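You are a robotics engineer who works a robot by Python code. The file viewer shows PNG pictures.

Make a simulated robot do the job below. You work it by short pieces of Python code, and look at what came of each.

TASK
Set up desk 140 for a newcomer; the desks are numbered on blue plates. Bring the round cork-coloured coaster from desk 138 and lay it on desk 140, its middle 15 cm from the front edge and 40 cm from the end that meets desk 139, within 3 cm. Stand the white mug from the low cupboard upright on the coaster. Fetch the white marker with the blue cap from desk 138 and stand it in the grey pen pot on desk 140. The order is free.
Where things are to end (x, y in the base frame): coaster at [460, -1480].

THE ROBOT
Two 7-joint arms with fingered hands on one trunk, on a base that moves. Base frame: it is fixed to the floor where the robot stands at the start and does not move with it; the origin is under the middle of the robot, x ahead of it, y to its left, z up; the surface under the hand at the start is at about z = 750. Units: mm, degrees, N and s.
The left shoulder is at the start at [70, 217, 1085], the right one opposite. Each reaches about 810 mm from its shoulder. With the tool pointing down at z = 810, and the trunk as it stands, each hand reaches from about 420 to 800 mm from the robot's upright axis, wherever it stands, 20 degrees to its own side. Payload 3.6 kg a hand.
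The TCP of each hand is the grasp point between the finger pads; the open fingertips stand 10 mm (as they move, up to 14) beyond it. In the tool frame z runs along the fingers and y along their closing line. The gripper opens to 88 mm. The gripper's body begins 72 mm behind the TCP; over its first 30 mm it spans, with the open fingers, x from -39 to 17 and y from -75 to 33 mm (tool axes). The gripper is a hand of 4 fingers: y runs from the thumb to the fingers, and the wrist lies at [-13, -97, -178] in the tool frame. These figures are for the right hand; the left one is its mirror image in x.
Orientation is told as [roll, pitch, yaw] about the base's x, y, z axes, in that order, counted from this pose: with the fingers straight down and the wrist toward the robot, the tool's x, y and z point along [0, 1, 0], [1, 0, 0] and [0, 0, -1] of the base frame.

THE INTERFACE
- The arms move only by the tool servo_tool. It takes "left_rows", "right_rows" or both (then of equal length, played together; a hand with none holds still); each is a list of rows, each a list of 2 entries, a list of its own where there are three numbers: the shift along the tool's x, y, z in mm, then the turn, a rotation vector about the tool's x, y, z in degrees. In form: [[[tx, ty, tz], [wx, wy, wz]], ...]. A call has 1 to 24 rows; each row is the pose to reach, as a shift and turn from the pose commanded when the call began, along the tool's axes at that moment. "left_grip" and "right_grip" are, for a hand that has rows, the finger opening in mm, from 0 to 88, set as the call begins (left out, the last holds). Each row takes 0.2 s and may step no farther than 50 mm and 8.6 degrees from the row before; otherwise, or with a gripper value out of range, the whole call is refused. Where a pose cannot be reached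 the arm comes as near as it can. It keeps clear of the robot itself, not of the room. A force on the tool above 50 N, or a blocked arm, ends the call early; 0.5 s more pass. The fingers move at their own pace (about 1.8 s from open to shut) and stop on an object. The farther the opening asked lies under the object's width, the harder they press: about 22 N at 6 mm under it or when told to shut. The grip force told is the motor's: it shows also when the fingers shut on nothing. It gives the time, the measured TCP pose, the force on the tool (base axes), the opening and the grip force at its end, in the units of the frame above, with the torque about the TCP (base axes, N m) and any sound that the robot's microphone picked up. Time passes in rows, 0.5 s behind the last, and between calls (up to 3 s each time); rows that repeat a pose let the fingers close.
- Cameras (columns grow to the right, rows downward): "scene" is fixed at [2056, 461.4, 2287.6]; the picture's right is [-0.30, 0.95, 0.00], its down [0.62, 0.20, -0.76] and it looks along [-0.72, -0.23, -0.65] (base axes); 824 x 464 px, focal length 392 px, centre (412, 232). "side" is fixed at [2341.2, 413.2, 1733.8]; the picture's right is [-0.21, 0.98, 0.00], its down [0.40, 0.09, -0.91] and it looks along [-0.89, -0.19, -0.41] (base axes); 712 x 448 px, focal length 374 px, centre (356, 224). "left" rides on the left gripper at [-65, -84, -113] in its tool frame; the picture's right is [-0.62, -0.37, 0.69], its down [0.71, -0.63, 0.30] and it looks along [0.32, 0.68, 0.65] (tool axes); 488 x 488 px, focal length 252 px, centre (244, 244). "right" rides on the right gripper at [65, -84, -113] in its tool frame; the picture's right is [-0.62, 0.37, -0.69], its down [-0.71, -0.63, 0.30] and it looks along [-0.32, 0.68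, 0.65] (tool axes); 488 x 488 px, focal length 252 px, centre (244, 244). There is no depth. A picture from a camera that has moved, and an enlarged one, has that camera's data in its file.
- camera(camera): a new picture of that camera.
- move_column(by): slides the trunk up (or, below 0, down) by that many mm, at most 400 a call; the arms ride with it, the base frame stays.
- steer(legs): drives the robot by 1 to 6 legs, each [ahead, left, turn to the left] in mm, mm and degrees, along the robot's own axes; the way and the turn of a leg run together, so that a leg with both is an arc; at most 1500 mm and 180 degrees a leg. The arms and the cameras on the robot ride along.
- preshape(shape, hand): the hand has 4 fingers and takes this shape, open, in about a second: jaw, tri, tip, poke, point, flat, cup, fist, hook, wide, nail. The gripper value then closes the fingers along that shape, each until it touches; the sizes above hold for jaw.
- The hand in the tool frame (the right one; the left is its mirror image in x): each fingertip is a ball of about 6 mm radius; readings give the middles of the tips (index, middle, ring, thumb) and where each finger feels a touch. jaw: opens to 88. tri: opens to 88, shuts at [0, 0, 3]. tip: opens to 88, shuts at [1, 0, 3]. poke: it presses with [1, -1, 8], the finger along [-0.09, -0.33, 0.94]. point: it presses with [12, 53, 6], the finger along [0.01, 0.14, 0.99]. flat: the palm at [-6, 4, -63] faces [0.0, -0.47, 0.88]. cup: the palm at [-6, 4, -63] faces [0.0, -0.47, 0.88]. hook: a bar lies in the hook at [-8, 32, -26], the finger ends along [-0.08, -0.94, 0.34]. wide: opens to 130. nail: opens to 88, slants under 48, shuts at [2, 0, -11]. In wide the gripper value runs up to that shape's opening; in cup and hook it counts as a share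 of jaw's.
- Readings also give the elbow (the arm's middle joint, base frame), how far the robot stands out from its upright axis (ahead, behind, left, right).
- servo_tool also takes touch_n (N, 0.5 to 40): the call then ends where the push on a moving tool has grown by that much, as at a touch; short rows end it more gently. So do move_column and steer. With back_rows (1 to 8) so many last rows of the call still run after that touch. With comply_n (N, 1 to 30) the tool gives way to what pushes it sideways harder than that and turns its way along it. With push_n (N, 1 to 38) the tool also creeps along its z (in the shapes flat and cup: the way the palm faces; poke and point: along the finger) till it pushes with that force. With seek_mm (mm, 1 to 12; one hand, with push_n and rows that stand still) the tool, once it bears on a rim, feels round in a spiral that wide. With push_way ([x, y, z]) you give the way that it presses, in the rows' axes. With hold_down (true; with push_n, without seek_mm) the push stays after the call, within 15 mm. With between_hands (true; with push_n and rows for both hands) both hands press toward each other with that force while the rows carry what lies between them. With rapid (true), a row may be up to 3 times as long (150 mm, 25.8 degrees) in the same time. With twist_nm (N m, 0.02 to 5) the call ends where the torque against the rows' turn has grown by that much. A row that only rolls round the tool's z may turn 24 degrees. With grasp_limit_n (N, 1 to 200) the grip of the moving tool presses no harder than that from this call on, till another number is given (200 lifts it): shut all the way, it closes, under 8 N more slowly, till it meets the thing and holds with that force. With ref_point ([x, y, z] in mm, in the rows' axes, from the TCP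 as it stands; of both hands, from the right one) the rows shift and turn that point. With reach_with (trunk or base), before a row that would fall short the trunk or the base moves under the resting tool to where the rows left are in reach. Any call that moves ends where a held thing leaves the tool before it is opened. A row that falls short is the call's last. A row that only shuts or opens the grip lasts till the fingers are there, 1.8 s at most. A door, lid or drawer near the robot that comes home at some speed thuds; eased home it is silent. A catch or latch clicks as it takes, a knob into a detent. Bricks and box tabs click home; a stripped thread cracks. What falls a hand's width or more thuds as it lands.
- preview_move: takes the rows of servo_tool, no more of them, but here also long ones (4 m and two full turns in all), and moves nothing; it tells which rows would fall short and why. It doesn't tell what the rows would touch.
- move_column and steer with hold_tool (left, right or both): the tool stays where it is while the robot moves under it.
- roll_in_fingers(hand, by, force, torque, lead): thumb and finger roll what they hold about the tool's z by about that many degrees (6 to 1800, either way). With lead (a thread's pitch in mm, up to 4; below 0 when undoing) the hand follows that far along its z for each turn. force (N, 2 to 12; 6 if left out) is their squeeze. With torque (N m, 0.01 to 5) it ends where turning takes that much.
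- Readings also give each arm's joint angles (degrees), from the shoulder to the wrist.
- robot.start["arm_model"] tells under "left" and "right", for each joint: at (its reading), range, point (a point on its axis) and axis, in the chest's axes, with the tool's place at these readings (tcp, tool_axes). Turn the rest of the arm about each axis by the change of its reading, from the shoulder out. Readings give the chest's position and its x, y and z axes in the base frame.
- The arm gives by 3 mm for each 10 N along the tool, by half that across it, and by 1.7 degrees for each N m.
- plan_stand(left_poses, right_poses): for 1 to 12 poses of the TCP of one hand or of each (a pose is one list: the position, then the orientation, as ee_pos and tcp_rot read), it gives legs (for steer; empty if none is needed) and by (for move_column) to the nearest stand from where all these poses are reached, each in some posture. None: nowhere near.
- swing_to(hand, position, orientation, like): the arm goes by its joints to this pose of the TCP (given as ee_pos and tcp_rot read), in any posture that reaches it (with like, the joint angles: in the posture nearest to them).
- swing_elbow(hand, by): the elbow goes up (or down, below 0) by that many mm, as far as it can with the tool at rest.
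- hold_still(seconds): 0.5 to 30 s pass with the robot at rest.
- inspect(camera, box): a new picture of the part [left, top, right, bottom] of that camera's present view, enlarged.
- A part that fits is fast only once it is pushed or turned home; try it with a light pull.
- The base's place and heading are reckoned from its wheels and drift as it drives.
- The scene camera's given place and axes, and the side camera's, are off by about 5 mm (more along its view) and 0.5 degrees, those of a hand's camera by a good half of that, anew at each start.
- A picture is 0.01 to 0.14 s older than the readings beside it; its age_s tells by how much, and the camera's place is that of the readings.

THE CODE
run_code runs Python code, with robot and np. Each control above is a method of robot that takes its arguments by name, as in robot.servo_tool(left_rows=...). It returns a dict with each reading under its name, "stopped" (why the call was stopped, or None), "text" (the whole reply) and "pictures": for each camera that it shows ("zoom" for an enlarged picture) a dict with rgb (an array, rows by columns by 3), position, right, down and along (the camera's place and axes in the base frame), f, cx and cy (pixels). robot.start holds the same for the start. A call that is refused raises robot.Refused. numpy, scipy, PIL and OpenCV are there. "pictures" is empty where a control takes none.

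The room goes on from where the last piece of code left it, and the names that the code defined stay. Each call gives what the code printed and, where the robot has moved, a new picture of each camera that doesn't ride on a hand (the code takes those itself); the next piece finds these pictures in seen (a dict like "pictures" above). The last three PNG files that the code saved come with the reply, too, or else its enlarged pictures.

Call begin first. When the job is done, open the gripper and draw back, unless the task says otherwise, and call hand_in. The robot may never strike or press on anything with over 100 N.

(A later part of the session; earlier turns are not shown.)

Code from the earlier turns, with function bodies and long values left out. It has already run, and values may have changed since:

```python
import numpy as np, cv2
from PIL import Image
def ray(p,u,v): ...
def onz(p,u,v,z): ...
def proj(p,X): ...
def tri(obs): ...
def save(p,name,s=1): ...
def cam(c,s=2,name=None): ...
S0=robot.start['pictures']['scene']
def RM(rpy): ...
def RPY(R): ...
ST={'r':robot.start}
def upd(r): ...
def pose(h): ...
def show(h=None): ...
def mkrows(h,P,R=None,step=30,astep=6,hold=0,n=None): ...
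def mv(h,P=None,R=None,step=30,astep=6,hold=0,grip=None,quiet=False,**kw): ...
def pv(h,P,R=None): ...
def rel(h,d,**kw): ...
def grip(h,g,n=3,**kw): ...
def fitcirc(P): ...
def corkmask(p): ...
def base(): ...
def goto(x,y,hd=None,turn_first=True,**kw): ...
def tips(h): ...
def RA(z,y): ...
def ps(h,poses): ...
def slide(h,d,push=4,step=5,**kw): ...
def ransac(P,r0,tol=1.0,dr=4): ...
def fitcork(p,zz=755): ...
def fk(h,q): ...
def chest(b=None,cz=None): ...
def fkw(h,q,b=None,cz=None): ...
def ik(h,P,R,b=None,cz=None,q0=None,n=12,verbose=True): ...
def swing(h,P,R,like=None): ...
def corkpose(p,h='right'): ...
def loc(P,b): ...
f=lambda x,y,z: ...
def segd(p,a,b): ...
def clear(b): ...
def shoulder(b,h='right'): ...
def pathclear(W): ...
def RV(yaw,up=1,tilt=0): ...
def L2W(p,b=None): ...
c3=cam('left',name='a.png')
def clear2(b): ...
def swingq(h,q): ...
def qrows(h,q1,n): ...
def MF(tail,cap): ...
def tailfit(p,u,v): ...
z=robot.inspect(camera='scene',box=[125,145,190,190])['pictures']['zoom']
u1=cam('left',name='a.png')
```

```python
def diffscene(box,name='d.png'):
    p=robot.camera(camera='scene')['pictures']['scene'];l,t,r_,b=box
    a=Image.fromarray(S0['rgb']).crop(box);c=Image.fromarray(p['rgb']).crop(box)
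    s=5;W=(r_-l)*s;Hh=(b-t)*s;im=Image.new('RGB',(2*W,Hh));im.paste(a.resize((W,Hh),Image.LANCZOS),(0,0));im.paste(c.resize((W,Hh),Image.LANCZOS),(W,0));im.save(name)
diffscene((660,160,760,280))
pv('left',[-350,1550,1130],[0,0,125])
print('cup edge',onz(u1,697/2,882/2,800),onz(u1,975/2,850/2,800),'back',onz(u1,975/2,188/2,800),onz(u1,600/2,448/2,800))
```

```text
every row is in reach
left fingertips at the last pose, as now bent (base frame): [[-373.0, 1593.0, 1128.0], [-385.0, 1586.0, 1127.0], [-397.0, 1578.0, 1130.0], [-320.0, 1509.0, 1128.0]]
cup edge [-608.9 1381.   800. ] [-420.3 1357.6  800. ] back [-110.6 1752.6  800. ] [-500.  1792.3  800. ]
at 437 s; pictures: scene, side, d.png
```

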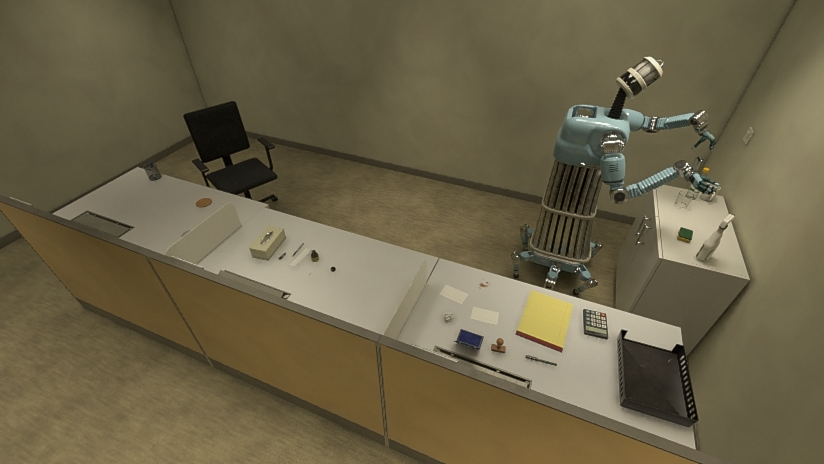

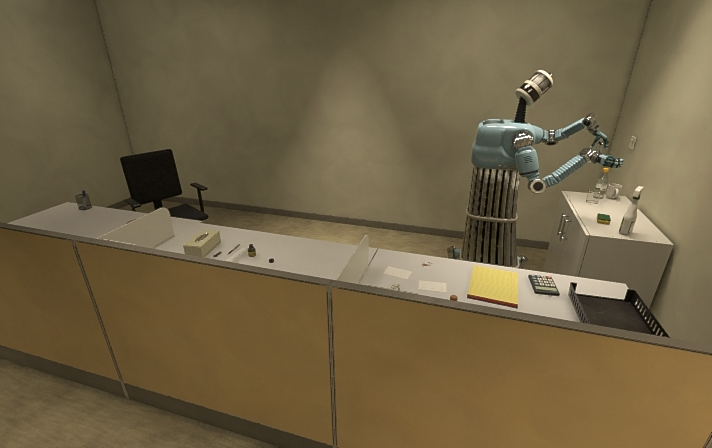

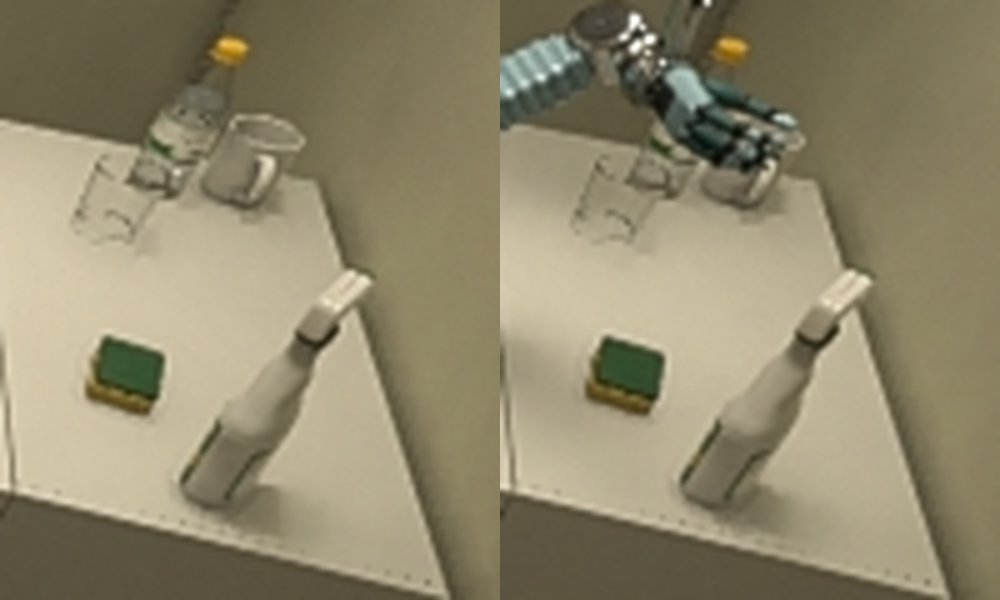

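```python
mv('left',[-350,1560,1110],[0,0,125],step=20,hold=1)
u2=cam('left',name='a.png')
cx,cy=proj(u2,[-510,1680,860]);print(cx,cy)
uz=robot.inspect(camera='left',box=[int(cx-70),int(cy-70),int(cx+70),int(cy+70)])['pictures']['zoom'];save(uz,'b.png',2)
```

```text
left pos [-350.3, 1561.3, 1110.0] rot [-0.1, -0.1, 125.0] F [-0.4, -0.2, -0.2] gap 87.9 gf 0.1 q [83.1, -0.4, -64.7, 50.1, 30.3, -99.1, 78.4] elb [-532.7, 1255.9, 1218.8]
  t 439.1 base [-376.4, 889.6, 84.8] chest [-374.9, 893.4, 1239.5] out [718.0, 331.0, 370.0, 418.0] stopped None
282.3624672340307 260.7233254176727
at 439 s; pictures: scene, side, a.png, b.png
```

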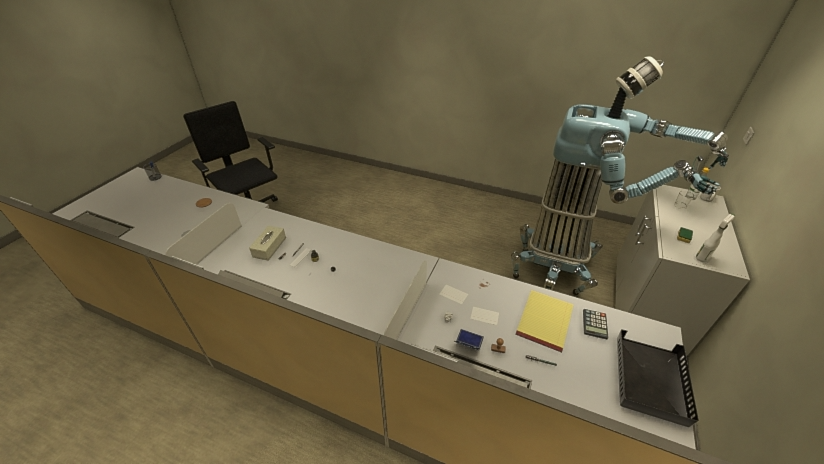

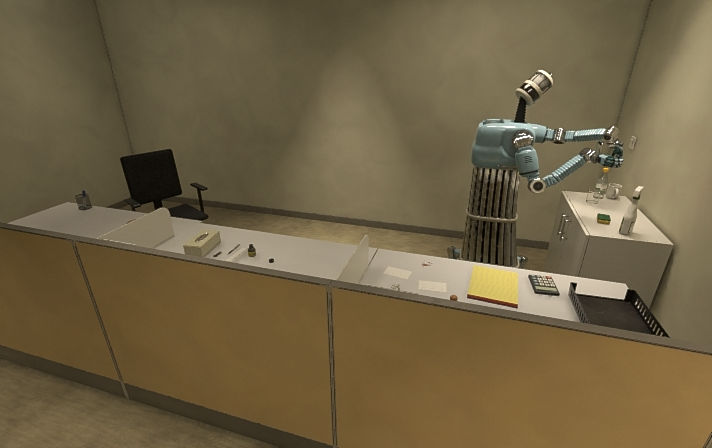

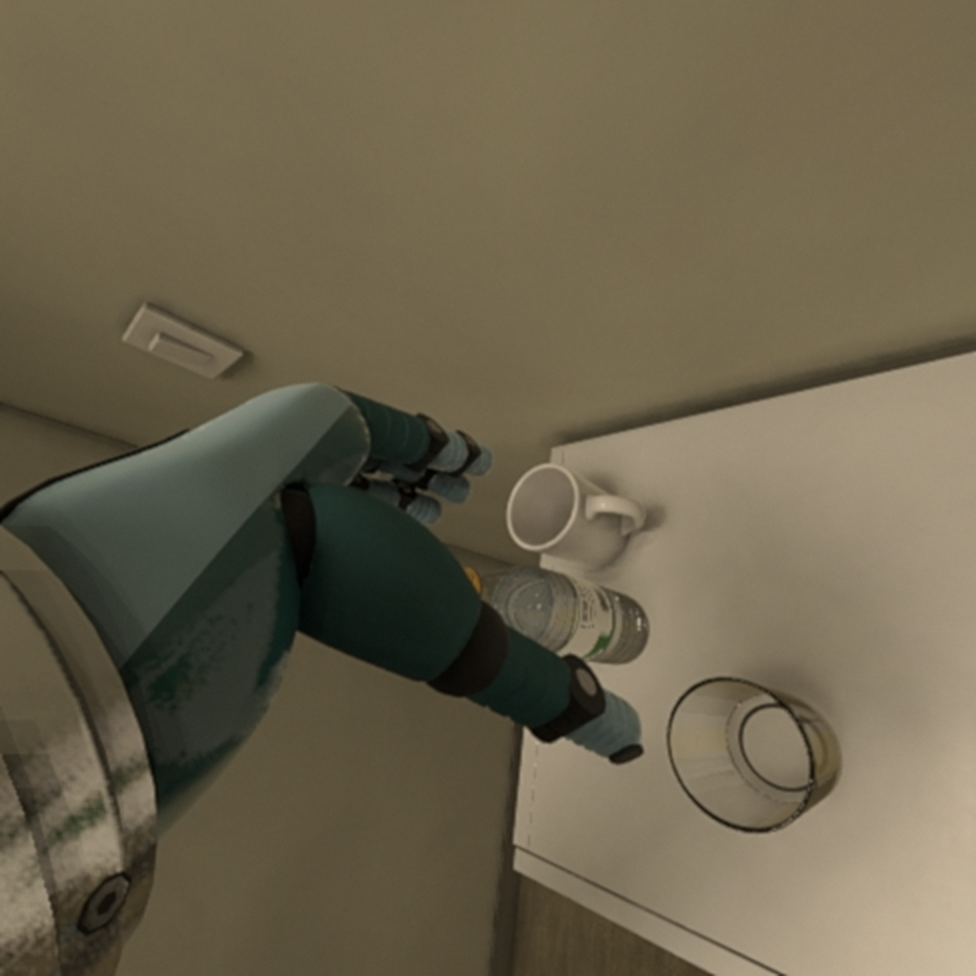

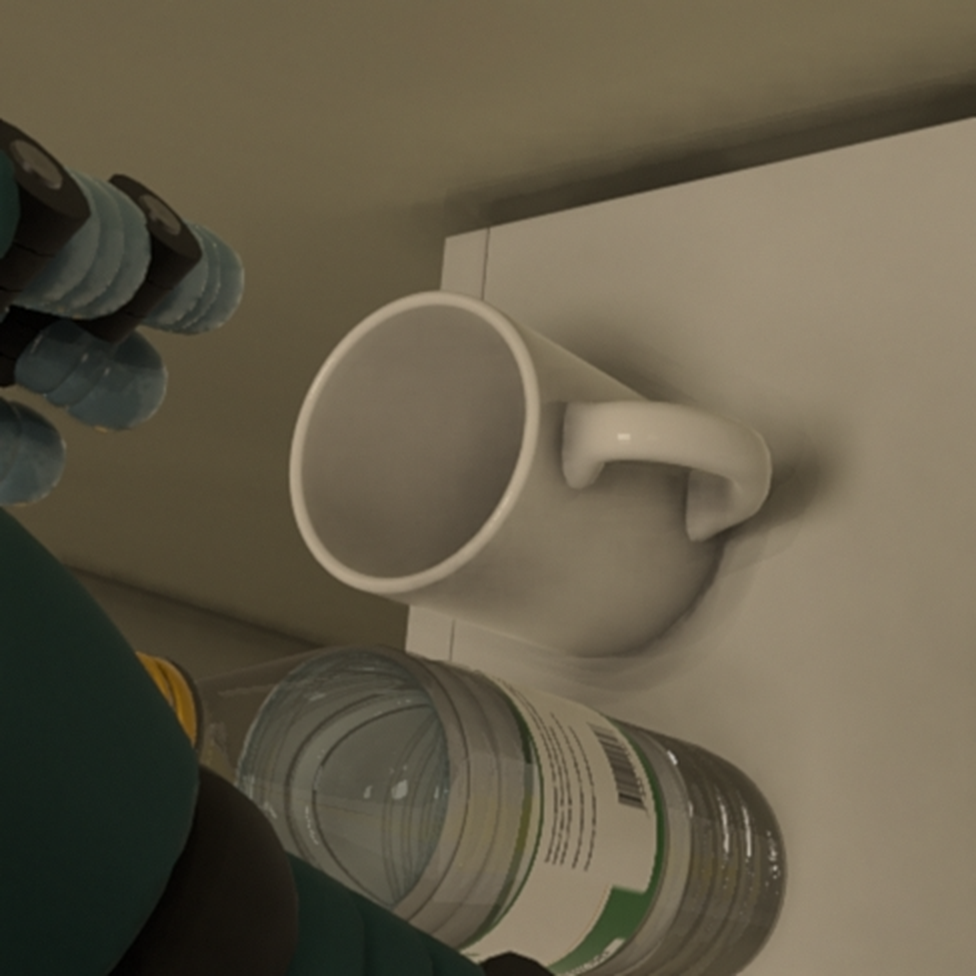

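```python
rimz=[(435,292),(490,306),(528,350),(540,410),(525,485),(480,548),(400,594),(340,580),(300,530),(290,480),(305,400),(360,322)]
rim1=[(590,456),(612,468),(621,490),(612,513),(550,500),(558,474)]
for zz in [880,890,900,910]:
    print(zz,fitcirc([onz(uz,u/2,v/2,zz) for u,v in rimz]),fitcirc([onz(u1,u/2,v/2,zz) for u,v in rim1]))
print('mug bottom',fitcirc([onz(uz,u/2,v/2,803) for u,v in [(722,560),(700,603),(650,648),(600,657),(560,650)]]))
print('corner',tri([(u1,697/2,882/2),(u2,513/2,868/2)]),tri([(u1,685/2,854/2),(u2,514/2,846/2)]),onz(uz,445/2,238/2,800),onz(u2,975/2,351/2,800))
print('bottle cap',tri([(u1,556/2,533/2),(c3,388/2,310/2)]),[onz(u1,556/2,533/2,zz) for zz in (1000,1010,1020)])
print('bottle bottom',fitcirc([onz(u2,u/2,v/2,808) for u,v in [(649,628),(640,652),(620,663),(640,605)]]),fitcirc([onz(u1,u/2,v/2,808) for u,v in [(720,590),(712,607),(692,618),(712,567)]]))
g1_=[(787,580),(810,533),(860,518),(910,540),(938,590),(925,622),(880,641),(820,628)];g2_=[(667,740),(685,693),(725,678),(775,695),(815,760),(805,808),(760,832),(700,805)]
for zz in [870,880,890,900]:print('glass',zz,fitcirc([onz(u1,u/2,v/2,zz) for u,v in g1_]),fitcirc([onz(u2,u/2,v/2,zz) for u,v in g2_]))
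print('handle',[onz(uz,u/2,v/2,zz) for u,v,zz in [(575,435,885),(700,430,870),(760,460,850)]])
print('switch',tri([(u2,180/2,350/2),(c3,130/2,330/2)]))
```

```text
880 (array([-522.4, 1691.9]), np.float64(41.89349229650872), np.float64(0.3669098713407088)) (array([-515.9, 1696.3]), np.float64(42.47778125923294), np.float64(1.2487013961122013))
890 (array([-514.4, 1687.2]), np.float64(40.673885533869324), np.float64(0.35622836125799356)) (array([-511.8, 1689.2]), np.float64(41.42530897832729), np.float64(1.217762312957678))
900 (array([-506.4, 1682.5]), np.float64(39.45427877126528), np.float64(0.34554685117531614)) (array([-507.8, 1682. ]), np.float64(40.3728366974086), np.float64(1.1868232298033665))
910 (array([-498.4, 1677.8]), np.float64(38.234672008590366), np.float64(0.33486534109258703)) (array([-503.8, 1674.9]), np.float64(39.32036441639295), np.float64(1.1558841466487715))
mug bottom (array([-508.8, 1684.3]), np.float64(37.28683778745609), np.float64(0.28002853104982944))
corner (array([-608.6, 1382. ,  802.4]), [array([-0.8, -0.5]), array([0.5, 0.7])]) (array([-606.4, 1400.5,  805.5]), [array([-0.2, -0.1]), array([0.1, 0.1])]) [-571.7 1798.7  800. ] [-213.4 1762.2  800. ]
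bottle cap (array([-488.6, 1593.3, 1006.3]), [array([ 4. , -2.2]), array([-2.9,  1.9])]) [array([-499. , 1598.7, 1000. ]), array([-493.9, 1592. , 1010. ]), array([-488.7, 1585.2, 1020. ])]
bottle bottom (array([-489.6, 1589.7]), np.float64(29.85113910789828), np.float64(0.33676115238349447)) (array([-490.1, 1587.5]), np.float64(29.21386221820764), np.float64(0.3029831820554086))
glass 870 (array([-370.6, 1510.2]), np.float64(41.48299667926876), np.float64(0.8315639549860797)) (array([-376.7, 1505.4]), np.float64(41.948902596836774), np.float64(0.6684278352835694))
glass 880 (array([-370.2, 1507.7]), np.float64(40.48002287176384), np.float64(0.8114584435016978)) (array([-373.1, 1506.1]), np.float64(40.762229256050354), np.float64(0.6495189856290848))
glass 890 (array([-369.7, 1505.3]), np.float64(39.4770490642316), np.float64(0.7913529320176503)) (array([-369.4, 1506.8]), np.float64(39.57555591530746), np.float64(0.6306101359746702))
glass 900 (array([-369.3, 1502.8]), np.float64(38.474075256724355), np.float64(0.771247420533468)) (array([-365.8, 1507.5]), np.float64(38.38888257446658), np.float64(0.6117012863202226))
handle [array([-467.1, 1679.6,  885. ]), array([-442.2, 1680.1,  870. ]), array([-437.6, 1677.5,  850. ])]
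switch (array([-743.5, 1814.6, 1152.8]), [array([0.6, 0.2]), array([-0.5, -0.1])])
at 439 s; pictures: none, as the robot has not moved
```

```python
MUG=np.array([-509,1684.]);BOT=np.array([-490,1589.]);GLS=np.array([-370,1506.])
mv('left',[-400,1430,1170],[0,0,105],step=25)
mv('left',L2W([330,330,1170]),[0,0,95],step=30)
for b in [(-350,930,105),(-330,930,115),(-300,930,110)]:
    print(b,clear2(np.array(b,float)-[-15,28,0]))
    for cz in [1150]:
        for P in [(-449,1680,871),(-220,1650,871)]:
            ik('right',np.array(P,float),RV(176,1,40),b,cz,q0=[50,30,20,60,100,20,0],n=4)
```

```text
left pos [-398.5, 1428.9, 1170.7] rot [0.1, -0.3, 105.3] F [-0.1, 0.6, 0.4] gap 87.9 gf 0.0 q [85.4, 29.0, -66.6, 103.8, 51.2, -109.8, 80.0] elb [-671.5, 1246.6, 1231.6]
  t 441.0 base [-376.4, 889.7, 84.8] chest [-375.3, 893.6, 1238.8] out [590.0, 331.0, 398.0, 418.0] stopped None
left pos [-598.1, 1299.3, 1170.8] rot [-0.1, 0.5, 97.8] F [-0.9, -0.3, 0.4] gap 87.9 gf 0.1 q [84.7, 89.6, -57.6, 143.9, 78.4, -91.3, 65.1] elb [-855.1, 1036.6, 1251.0]
  t 443.2 base [-376.4, 889.7, 84.8] chest [-374.6, 893.8, 1239.4] out [585.0, 331.0, 559.0, 418.0] stopped None
(-350, 930, 105) (63, 728)
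   q [ 55.  20. -50.  50.  61. -29.  48.] margin 43 elbow [-148. 1296. 1012.]
   q [ 42.  55. -47.  70. 101. -29.  21.] margin 63 elbow [  13. 1239. 1031.]
   q [ 28.  37. -11.  70.  74. -47.  20.] margin 60 elbow [ -36. 1223.  965.]
   q [  93.   56. -127.   70.   14.   15.  145.] margin 20 elbow [   6. 1279. 1140.]
(-330, 930, 115) (51, 690)
   q [ 52.  38. -56.  64.  55. -26.  69.] margin 61 elbow [-107. 1326. 1020.]
   q [ 42.  30. -34.  64.  49. -34.  57.] margin 53 elbow [-129. 1306.  983.]
   q [ 11.  41.   6.  80.  72. -47.  24.] margin 64 elbow [ -23. 1225.  953.]
   q [ 25.  70. -38.  80. 107. -21.  25.] margin 57 elbow [  39. 1255. 1059.]
   q [  95.   73. -127.   80.    9.   10.  146.] margin 20 elbow [  28. 1288. 1141.]
(-300, 930, 110) (51, 668)
   q [ 54.  20. -47.  52.  52. -29.  58.] margin 43 elbow [-126. 1310. 1008.]
   q [ 40.  60. -49.  77.  92. -24.  36.] margin 67 elbow [  55. 1257. 1040.]
   q [ 23.  40. -10.  77.  69. -43.  30.] margin 63 elbow [   7. 1232.  962.]
   q [  96.   60. -130.   77.   28.    8.  133.] margin 17 elbow [  41. 1298. 1148.]
at 443 s; pictures: scene, side
```

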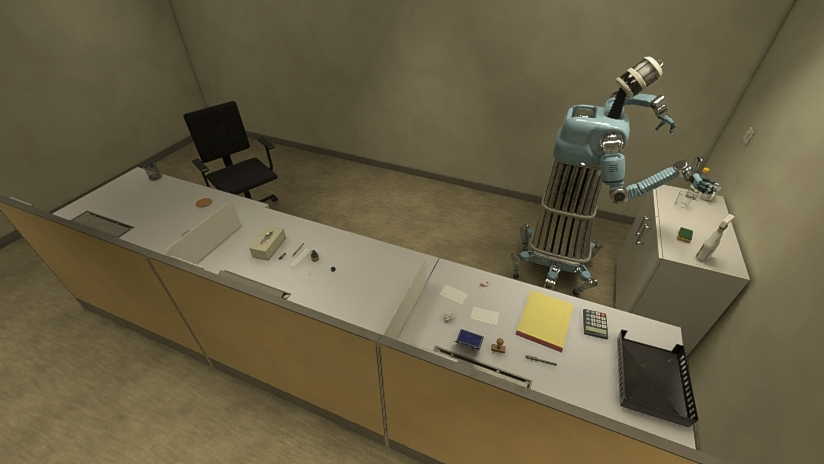

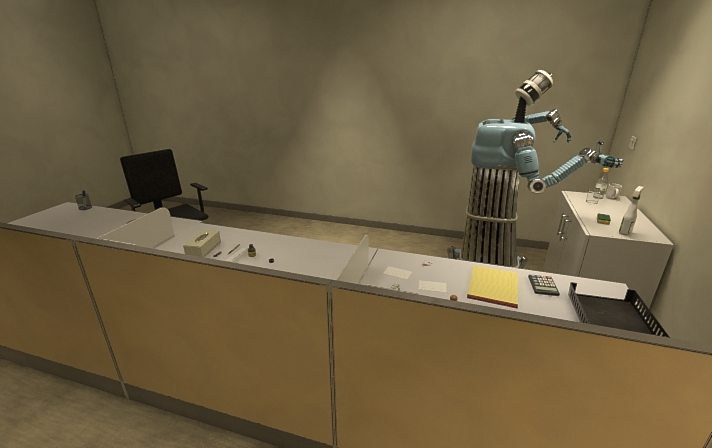

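```python
goto(-340,900,113)
RH=RV(176,1,42)
qs=ik('right',np.array([-330,1560,1100.]),RH,q0=[42,40,-34,80,60,-34,57],n=1)
q0=np.array(ST['r']['right_joint angles'])
for t in np.linspace(0,1,7):
    q=q0+(qs[0]-q0)*t;p,R,pts=fkw('right',q);print(q.round(),p,'wrist',pts[5],'elbow',pts[3])
```

```text
left pos [-731.1, 1149.1, 1171.5] rot [0.0, 0.5, 126.9] F [-1.0, 0.2, -0.1] gap 87.9 gf 0.0 q [84.6, 89.5, -57.6, 143.7, 78.3, -91.3, 65.1] elb [-828.4, 791.8, 1252.1]
right pos [-223.6, 1572.1, 1198.4] rot [89.9, 0.1, 2.0] F [-0.3, 0.8, -0.1] gap 39.1 gf 0.1 q [18.3, 13.3, -5.9, 116.6, 120.6, 78.4, -43.4] elb [-157.3, 1186.9, 990.5]
  t 448.4 base [-336.0, 906.6, 114.0] chest [-337.6, 905.5, 1239.4] out [584.0, 325.0, 559.0, 419.0] stopped None
   q [ 25.  66. -19. 109.  60. -47.  74.] margin 35 elbow [  28. 1230. 1140.]
[ 18.  13.  -6. 117. 121.  78. -43.] [-222.6 1572.4 1200.9] wrist [-313.2 1391.2 1188.6] elbow [-158.4 1185.5  991.7]
[ 19.  22.  -8. 115. 111.  57. -24.] [-259.  1570.1 1293. ] wrist [-301.5 1401.7 1188.1] elbow [-122.8 1202.4 1005.2]
[ 21.  31. -10. 114. 101.  37.  -4.] [-324.5 1546.6 1335.9] wrist [-286.9 1412.6 1188.3] elbow [ -88.1 1216.1 1024. ]
[ 22.  40. -13. 113.  91.  16.  15.] [-389.  1524.3 1319. ] wrist [-269.  1423.7 1189.9] elbow [ -55.1 1226.  1047.6]
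[ 23.  48. -15. 112.  81.  -5.  35.] [-422.1 1518.8 1255.1] wrist [-248.  1434.6 1193.6] elbow [ -24.4 1231.8 1075.3]
[ 24.  57. -17. 110.  71. -26.  55.] [-404.  1533.4 1171.6] wrist [-223.7 1444.8 1200. ] elbow [   3.4 1233.2 1106.4]
[ 25.  66. -19. 109.  60. -47.  74.] [-330. 1560. 1100.] wrist [-196.5 1453.6 1209.7] elbow [  27.8 1230.1 1140.2]
at 448 s; pictures: scene, side
```

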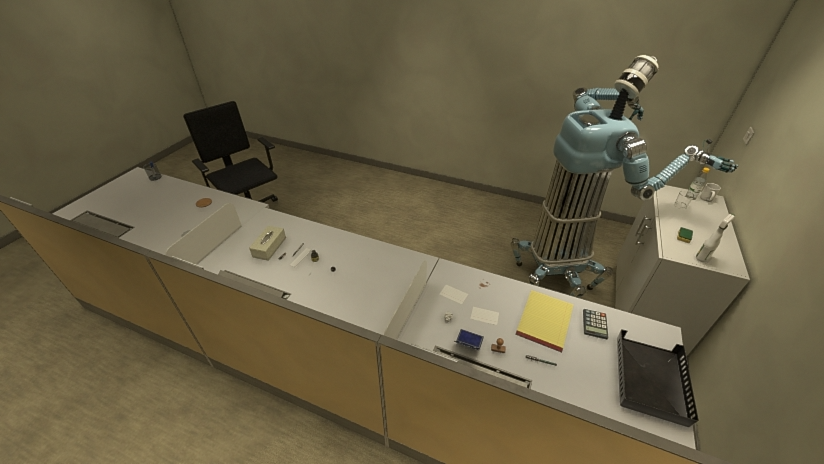

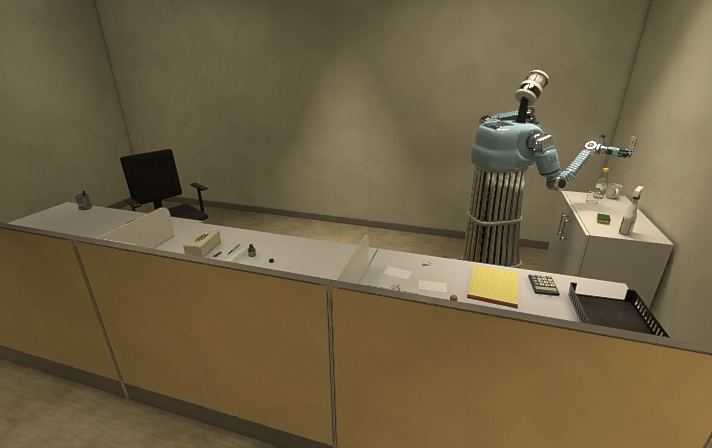

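```python
rows=qrows('right',qs[0],24);print(robot.preview_move(right_rows=rows)['text'])
r=upd(robot.servo_tool(right_rows=rows));show('right')
r=upd(robot.move_column(by=-80));show()
mv('right',[-310,1640,980],RH,step=15,astep=4,hold=1)
w1=cam('right',name='a.png')
```

```text
right hand would fall short: row 22, 23, 24 (row 22: joint 3, 5 at its end (1 is at the shoulder); short by 14.0 mm and 4.0 degrees; another posture of the arm reaches the last pose; with reach_with the robot looks for a place from which the rows are in reach)
right fingertips at the last pose, as now bent (base frame): [[-334.0, 1586.0, 1101.0], [-326.0, 1586.0, 1090.0], [-313.0, 1585.0, 1082.0], [-334.0, 1533.0, 1098.0]]
right pos [-382.0, 1541.7, 1142.3] rot [59.8, -11.2, 95.9] F [-0.1, -0.5, -0.5] gap 39.1 gf 0.1 q [133.7, 70.5, -146.2, 109.8, 165.0, 3.7, -3.9] elb [26.3, 1249.7, 1295.7]
  t 453.6 base [-336.9, 906.3, 114.2] chest [-339.6, 905.6, 1236.6] out [640.0, 325.0, 559.0, 547.0] stopped None
left pos [-730.1, 1150.6, 1092.5] rot [-0.1, 0.5, 126.9] F [0.6, -1.1, 0.4] gap 87.9 gf 0.2 q [84.8, 89.3, -57.6, 143.7, 78.4, -91.4, 65.1] elb [-830.1, 794.0, 1168.8]
right pos [-382.3, 1542.6, 1062.1] rot [59.7, -11.2, 96.0] F [-1.0, -0.5, 0.0] gap 39.1 gf 0.1 q [133.9, 70.0, -146.8, 109.6, 158.4, 3.8, 2.9] elb [27.2, 1248.2, 1215.2]
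  t 455.1 base [-336.9, 906.3, 114.2] chest [-338.5, 904.8, 1159.3] out [641.0, 325.0, 560.0, 546.0] stopped None
right pos [-372.8, 1557.2, 1048.1] rot [58.2, -9.8, 94.4] F [0.2, 0.7, 0.3] gap 39.1 gf 0.0 q [132.9, 68.4, -147.7, 106.7, 159.1, 3.2, 3.5] elb [17.6, 1252.4, 1218.9]
  t 456.0 base [-336.9, 906.3, 114.2] chest [-338.6, 905.1, 1159.3] out [651.0, 325.0, 560.0, 543.0] stopped None
at 456 s; pictures: scene, side, a.png
```

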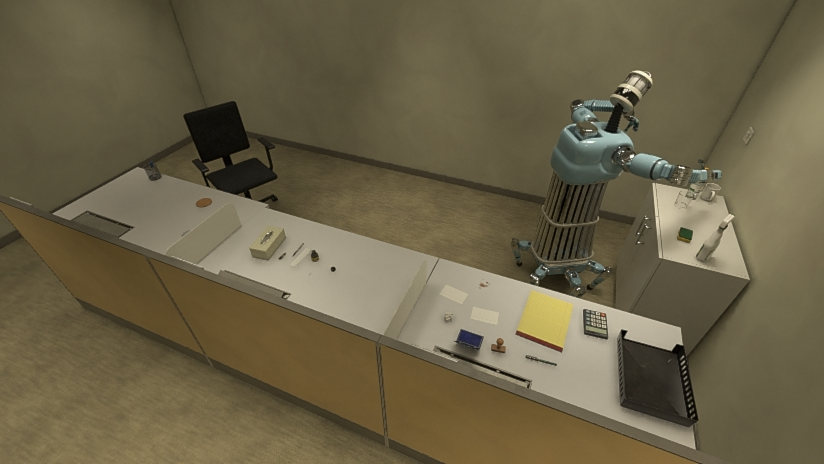

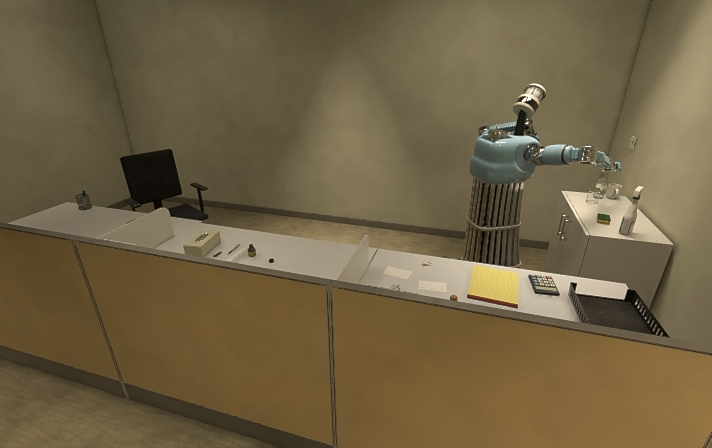

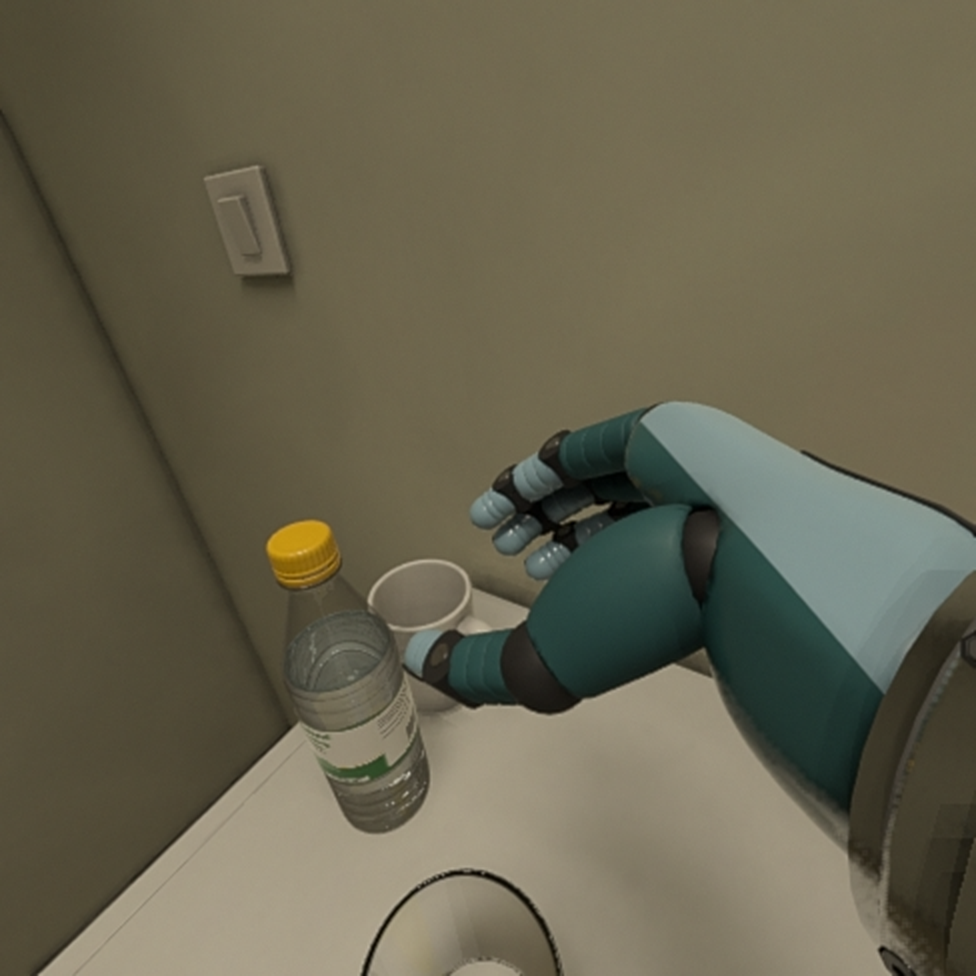

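```python
r=upd(robot.move_column(by=100))
goto(-330,600)
qt=np.array([35,55,-30,95,62,-42,68.])
p,R,pts=fkw('right',qt);print(p,RPY(R))
swingq('right',qt)
```

```text
left pos [-724.1, 844.0, 1190.0] rot [-0.1, 0.5, 126.8] F [0.2, 0.8, 0.7] gap 87.9 gf 0.0 q [82.8, 89.5, -55.6, 143.7, 78.4, -91.4, 65.0] elb [-824.4, 489.6, 1270.9]
right pos [-365.6, 1251.6, 1150.0] rot [58.2, -9.8, 94.5] F [0.5, 0.2, 0.0] gap 39.1 gf 0.1 q [132.6, 68.7, -147.2, 106.8, 165.0, 3.3, -2.6] elb [30.0, 949.3, 1318.1]
  t 462.5 base [-331.6, 598.3, 114.0] chest [-333.4, 598.0, 1259.1] out [650.0, 320.0, 561.0, 542.0] stopped None
[-365.3 1289.6 1084.6] [52.9  2.3 87.4]
right pos [-364.3, 1289.5, 1085.3] rot [52.9, 2.2, 87.3] F [-0.4, -0.7, 0.2] gap 39.1 gf 0.0 q [34.5, 54.3, -29.0, 95.3, 61.0, -42.7, 68.2] elb [-12.5, 948.0, 1132.1]
  t 466.4 base [-331.6, 598.1, 114.0] chest [-331.1, 599.2, 1258.8] out [685.0, 320.0, 559.0, 510.0] stopped None
at 466 s; pictures: scene, side
```

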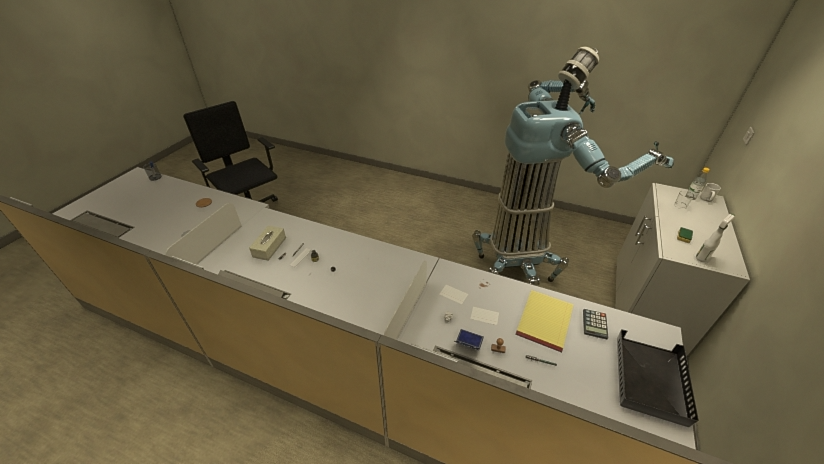

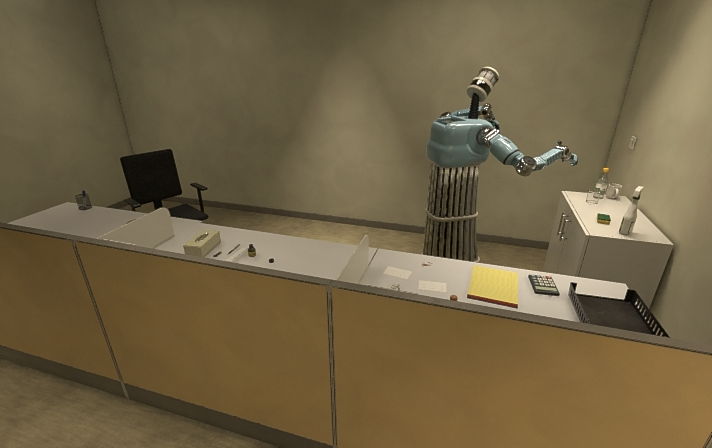

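```python
def gm(h,P,R=None,step=15,astep=4,hold=1,**kw):
    rows=mkrows(h,P,R,step=40,astep=8)
    t=robot.preview_move(**{h+'_rows':rows[:24]})['text']
    if 'every row is in reach' not in t: raise RuntimeError(t)
    r=mv(h,P,R,step=step,astep=astep,hold=hold,**kw)
    err=np.linalg.norm(pose(h)[0]-np.array(P))
    if err>8 and 'touch_n' not in kw: raise RuntimeError('fell short %.1f'%err)
    return r
gm('right',[-300,1290,1090],RH)
goto(-336,900)
r=upd(robot.move_column(by=-90));show()
gm('right',[-310,1650,970],RH)
w1=cam('right',name='a.png')
gm('right',[-370,1672,935],RH)
w2=cam('right',name='b.png')
```

```text
right pos [-300.0, 1290.1, 1087.9] rot [48.3, 0.0, 86.2] F [0.3, -0.7, -0.7] gap 39.1 gf 0.1 q [28.4, 64.7, -24.6, 98.5, 67.3, -41.1, 63.4] elb [27.3, 928.2, 1156.7]
  t 468.0 base [-331.6, 598.1, 114.0] chest [-331.5, 599.5, 1258.8] out [659.0, 320.0, 560.0, 534.0] stopped None
left pos [-735.1, 1141.5, 1189.0] rot [0.0, 0.5, 127.3] F [-0.6, -0.4, 0.2] gap 87.9 gf 0.1 q [84.1, 89.5, -57.1, 143.7, 78.3, -91.4, 65.1] elb [-830.0, 784.4, 1267.8]
right pos [-316.1, 1590.3, 1089.1] rot [48.1, 0.0, 86.8] F [-0.1, 0.2, 0.4] gap 39.1 gf 0.0 q [28.5, 64.7, -24.6, 98.5, 67.2, -41.2, 63.5] elb [16.7, 1232.0, 1158.1]
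  t 472.7 base [-337.7, 900.3, 114.1] chest [-341.6, 899.5, 1259.2] out [660.0, 328.0, 561.0, 533.0] stopped None
left pos [-733.1, 1142.1, 1101.5] rot [0.1, 0.4, 127.3] F [0.0, -0.7, -0.2] gap 87.9 gf 0.0 q [85.6, 89.4, -58.5, 143.6, 78.4, -91.4, 65.0] elb [-829.5, 786.1, 1182.2]
right pos [-313.5, 1588.5, 999.5] rot [48.2, -0.1, 86.8] F [0.8, -0.7, 0.7] gap 39.1 gf 0.0 q [28.5, 64.7, -24.5, 98.6, 67.2, -41.3, 63.5] elb [16.8, 1233.2, 1066.9]
  t 474.4 base [-337.7, 900.4, 114.1] chest [-339.4, 896.4, 1169.2] out [658.0, 328.0, 560.0, 534.0] stopped None
right pos [-310.4, 1651.3, 968.0] rot [48.2, 0.0, 85.9] F [-0.7, 0.2, 0.3] gap 39.1 gf 0.1 q [38.2, 52.9, -28.4, 78.5, 70.4, -41.6, 48.0] elb [-31.2, 1260.7, 1043.2]
  t 475.9 base [-337.7, 900.4, 114.1] chest [-339.4, 896.6, 1169.1] out [713.0, 328.0, 560.0, 503.0] stopped None
right pos [-370.6, 1673.0, 934.8] rot [47.7, -0.1, 85.9] F [-0.3, 0.2, -0.3] gap 39.1 gf 0.1 q [45.1, 40.8, -33.3, 66.9, 63.0, -39.1, 47.3] elb [-86.8, 1281.9, 1029.9]
  t 477.2 base [-337.7, 900.4, 114.0] chest [-339.1, 899.9, 1168.5] out [758.0, 328.0, 560.0, 462.0] stopped None
at 477 s; pictures: scene, side, a.png, b.png
```

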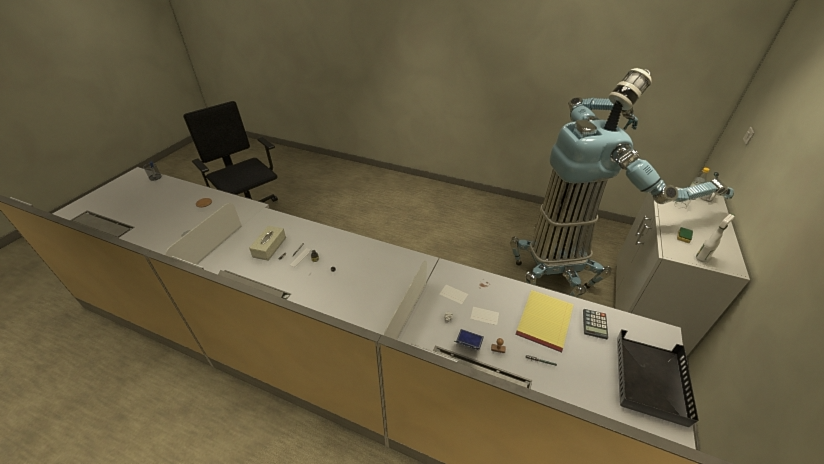

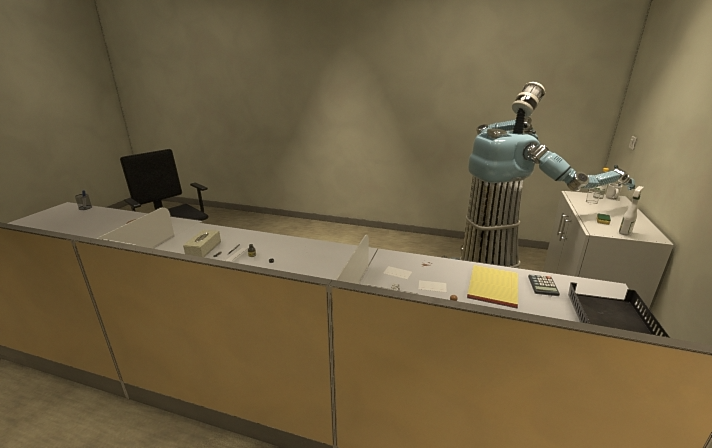

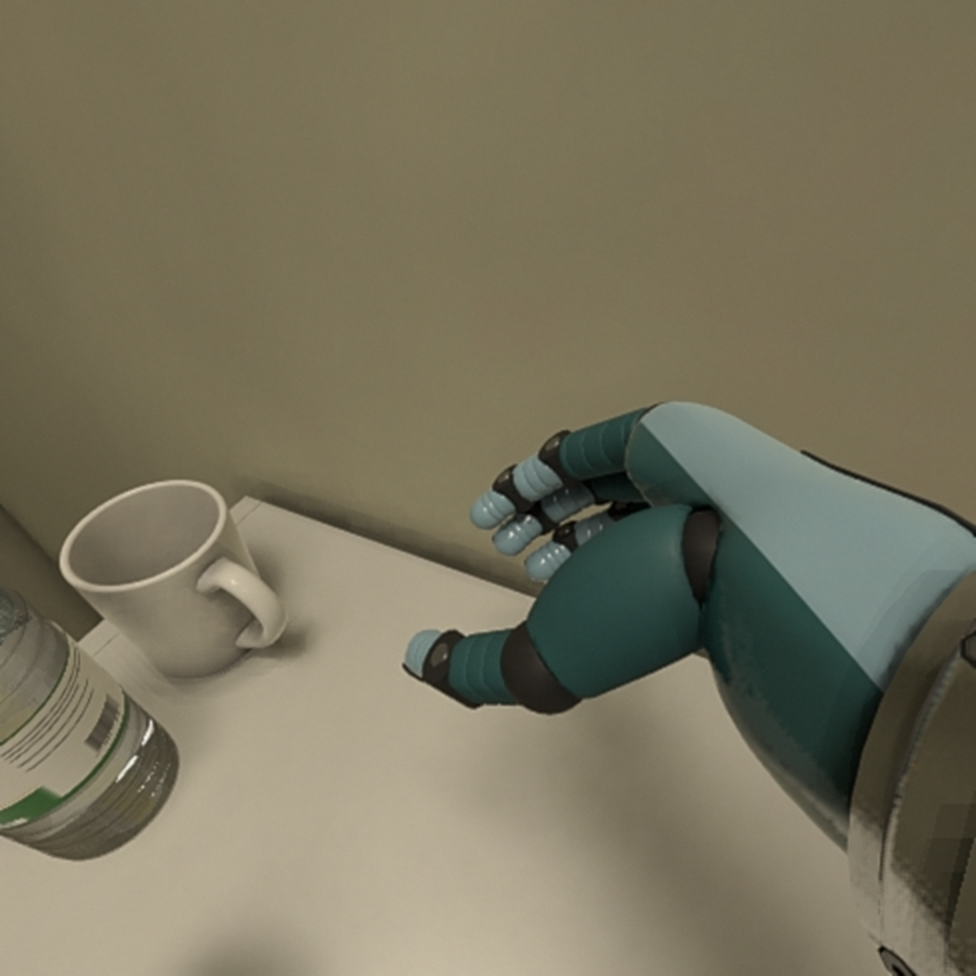

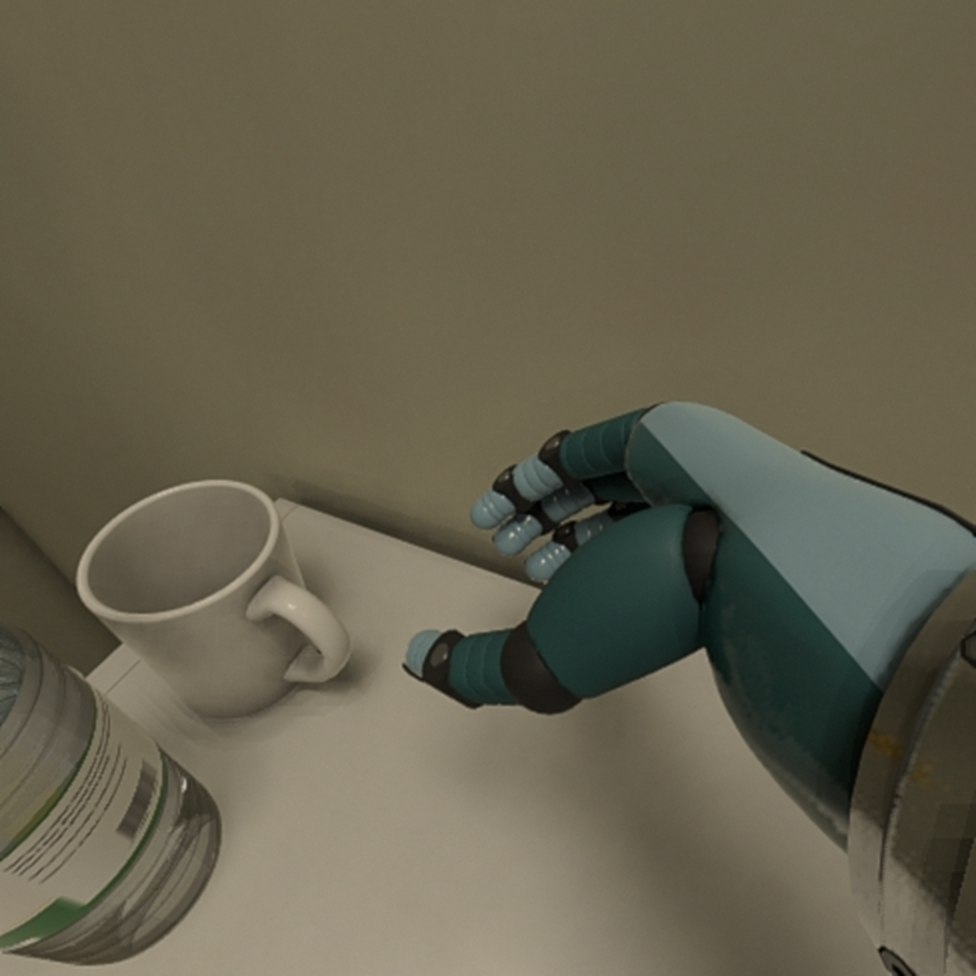

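```python
rw1=[(60,565),(75,525),(120,493),(180,480),(215,490),(228,515),(205,558),(160,583),(110,592),(75,583)]
rw2=[(77,580),(92,540),(140,500),(210,480),(260,490),(281,520),(262,562),(215,600),(150,621),(100,613)]
for zz in [890,896,902]:print(zz,fitcirc([onz(w1,u/2,v/2,zz) for u,v in rw1]),fitcirc([onz(w2,u/2,v/2,zz) for u,v in rw2]))
print('bottom',fitcirc([onz(w2,u/2,v/2,803) for u,v in [(200,711),(230,717),(262,709),(285,693)]]),'bottle',fitcirc([onz(w2,u/2,v/2,808) for u,v in [(220,830),(210,875),(180,925),(140,955),(90,965)]]))
def oncyl(p,u,v,c,r):
    o,d=ray(p,u/2,v/2);a=d[:2]@d[:2];b=2*(o[:2]-c)@d[:2];cc=(o[:2]-c)@(o[:2]-c)-r*r;s=(-b-np.sqrt(b*b-4*a*cc))/(2*a);X=o+s*d;return X,np.degrees(np.arctan2(X[1]-c[1],X[0]-c[0]))
c=fitcirc([onz(w2,u/2,v/2,896) for u,v in rw2])[0]
for u,v in [(247,613),(275,577),(284,677)]:print(oncyl(w2,u,v,c,40))
print('hl',tri([(w1,234/2,582/2),(w2,291/2,605/2)]))
```

```text
890 (array([-509. , 1686.8]), np.float64(41.48507379325634), np.float64(1.2874857090181615)) (array([-507.9, 1686.9]), np.float64(40.74268179043439), np.float64(0.3553965557744406))
896 (array([-502.1, 1683.2]), np.float64(40.25039897795556), np.float64(1.2491676819640634)) (array([-501.9, 1683.3]), np.float64(39.30385841938304), np.float64(0.342845765105515))
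902 (array([-495.2, 1679.6]), np.float64(39.01572416269762), np.float64(1.2108496549099614)) (array([-495.8, 1679.7]), np.float64(37.86503504832827), np.float64(0.3302949744366395))
bottom (array([-501.4, 1680.5]), np.float64(32.98320857287044), np.float64(0.1406558080057374)) bottle (array([-481.4, 1587.7]), np.float64(29.41602450554063), np.float64(0.2728292729638636))
(array([-464.7, 1668.5,  880.1]), np.float64(-21.785448498259115))
(array([-461.9, 1685.6,  884. ]), np.float64(3.264937656094237))
(array([-464.6, 1668.8,  824.3]), np.float64(-21.21513918686863))
hl (array([-449.2, 1676.8,  880.8]), [array([ 0.1, -0.2]), array([-0.1,  0.2])])
at 477 s; pictures: none, as the robot has not moved
```

```python
from PIL import ImageDraw
MUG=np.array([-502,1683.]);hb=np.radians(-8.5);er=np.array([np.cos(hb),np.sin(hb),0]);et=np.array([-np.sin(hb),np.cos(hb),0])
def onplane(p,u,v,P0,n):
    o,d=ray(p,u/2,v/2);return o+d*((P0-o)@n)/(d@n)
M3=np.r_[MUG,0]
print('near-side face, inner/outer edge (r,z)')
for u,v in [(250,618),(275,613),(300,632),(318,652),(320,668),(300,668),(286,679),(320,682),(340,668)]:
    X=onplane(w2,u,v,M3-et*5,et);print((u,v),round((X-M3)@er),round(X[2]))
print('far-side outer edge')
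for u,v in [(277,577),(305,590),(335,615),(349,645)]:
    X=onplane(w2,u,v,M3+et*5,et);print((u,v),round((X-M3)@er),round(X[2]))
z=robot.inspect(camera='right',box=[100,265,200,365])['pictures']['zoom']
im=Image.fromarray(z['rgb']).resize((976,976),Image.LANCZOS);dr=ImageDraw.Draw(im)
for th in range(-90,91,15):
    X=M3+er*(40+26*np.cos(np.radians(th)))+[0,0,852+27*np.sin(np.radians(th))];u,v=proj(z,X)*2;dr.ellipse([u-5,v-5,u+5,v+5],fill='red')
im.save('z1.png')
```

```text
near-side face, inner/outer edge (r,z)
(250, 618) 31 865
(275, 613) 52 883
(300, 632) 63 877
(318, 652) 69 866
(320, 668) 65 850
(300, 668) 50 836
(286, 679) 32 810
(320, 682) 61 832
(340, 668) 79 861
far-side outer edge
(277, 577) 47 892
(305, 590) 61 893
(335, 615) 74 883
(349, 645) 76 862
at 477 s; pictures: z1.png
```

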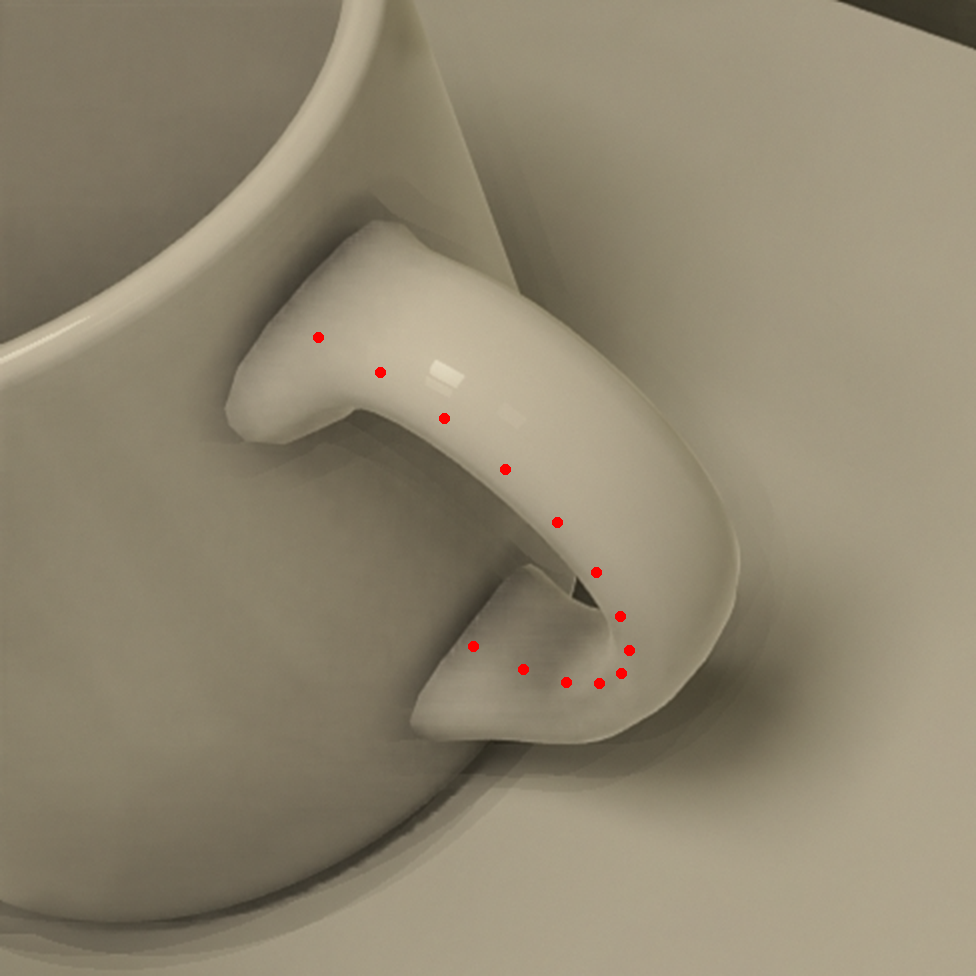

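```python
hb=np.radians(-7.5);er=np.array([np.cos(hb),np.sin(hb),0])
RH=RV(172.5,1,40);HP=M3+er*61.5+[0,0,871.5]
gm('right',HP-RH[:,2]*35,RH,step=10,hold=2)
w3=cam('right',name='a.png')
gm('right',HP,RH,step=3,hold=2,touch_n=2.5);tips('right')
w4=cam('right',name='b.png')
z=robot.inspect(camera='scene',box=[675,160,755,215])['pictures']['zoom'];save(z,'z1.png')
```

```text
right pos [-414.4, 1668.6, 896.4] rot [50.1, -0.1, 82.8] F [-0.2, 0.4, 0.5] gap 39.1 gf 0.1 q [43.8, 33.7, -35.0, 63.1, 52.5, -32.7, 56.1] elb [-120.9, 1276.8, 1013.4]
  t 479.0 base [-337.7, 900.4, 114.1] chest [-338.7, 899.8, 1168.4] out [769.0, 328.0, 559.0, 432.0] stopped None
right pos [-440.7, 1676.2, 870.4] rot [49.8, 0.1, 82.4] F [0.3, 0.8, 0.4] gap 39.1 gf 0.0 q [46.8, 27.1, -36.5, 53.1, 52.1, -28.9, 52.9] elb [-153.6, 1280.6, 1015.4]
  t 482.2 base [-337.7, 900.4, 114.1] chest [-338.9, 899.8, 1168.4] out [787.0, 328.0, 559.0, 401.0] stopped None
[[5.1, 26.0, 2.9], [-8.2, 26.2, 5.0], [-23.1, 25.5, 0.0], [0.6, -26.8, 2.1]] None
at 482 s; pictures: scene, side, a.png, b.png, z1.png
```

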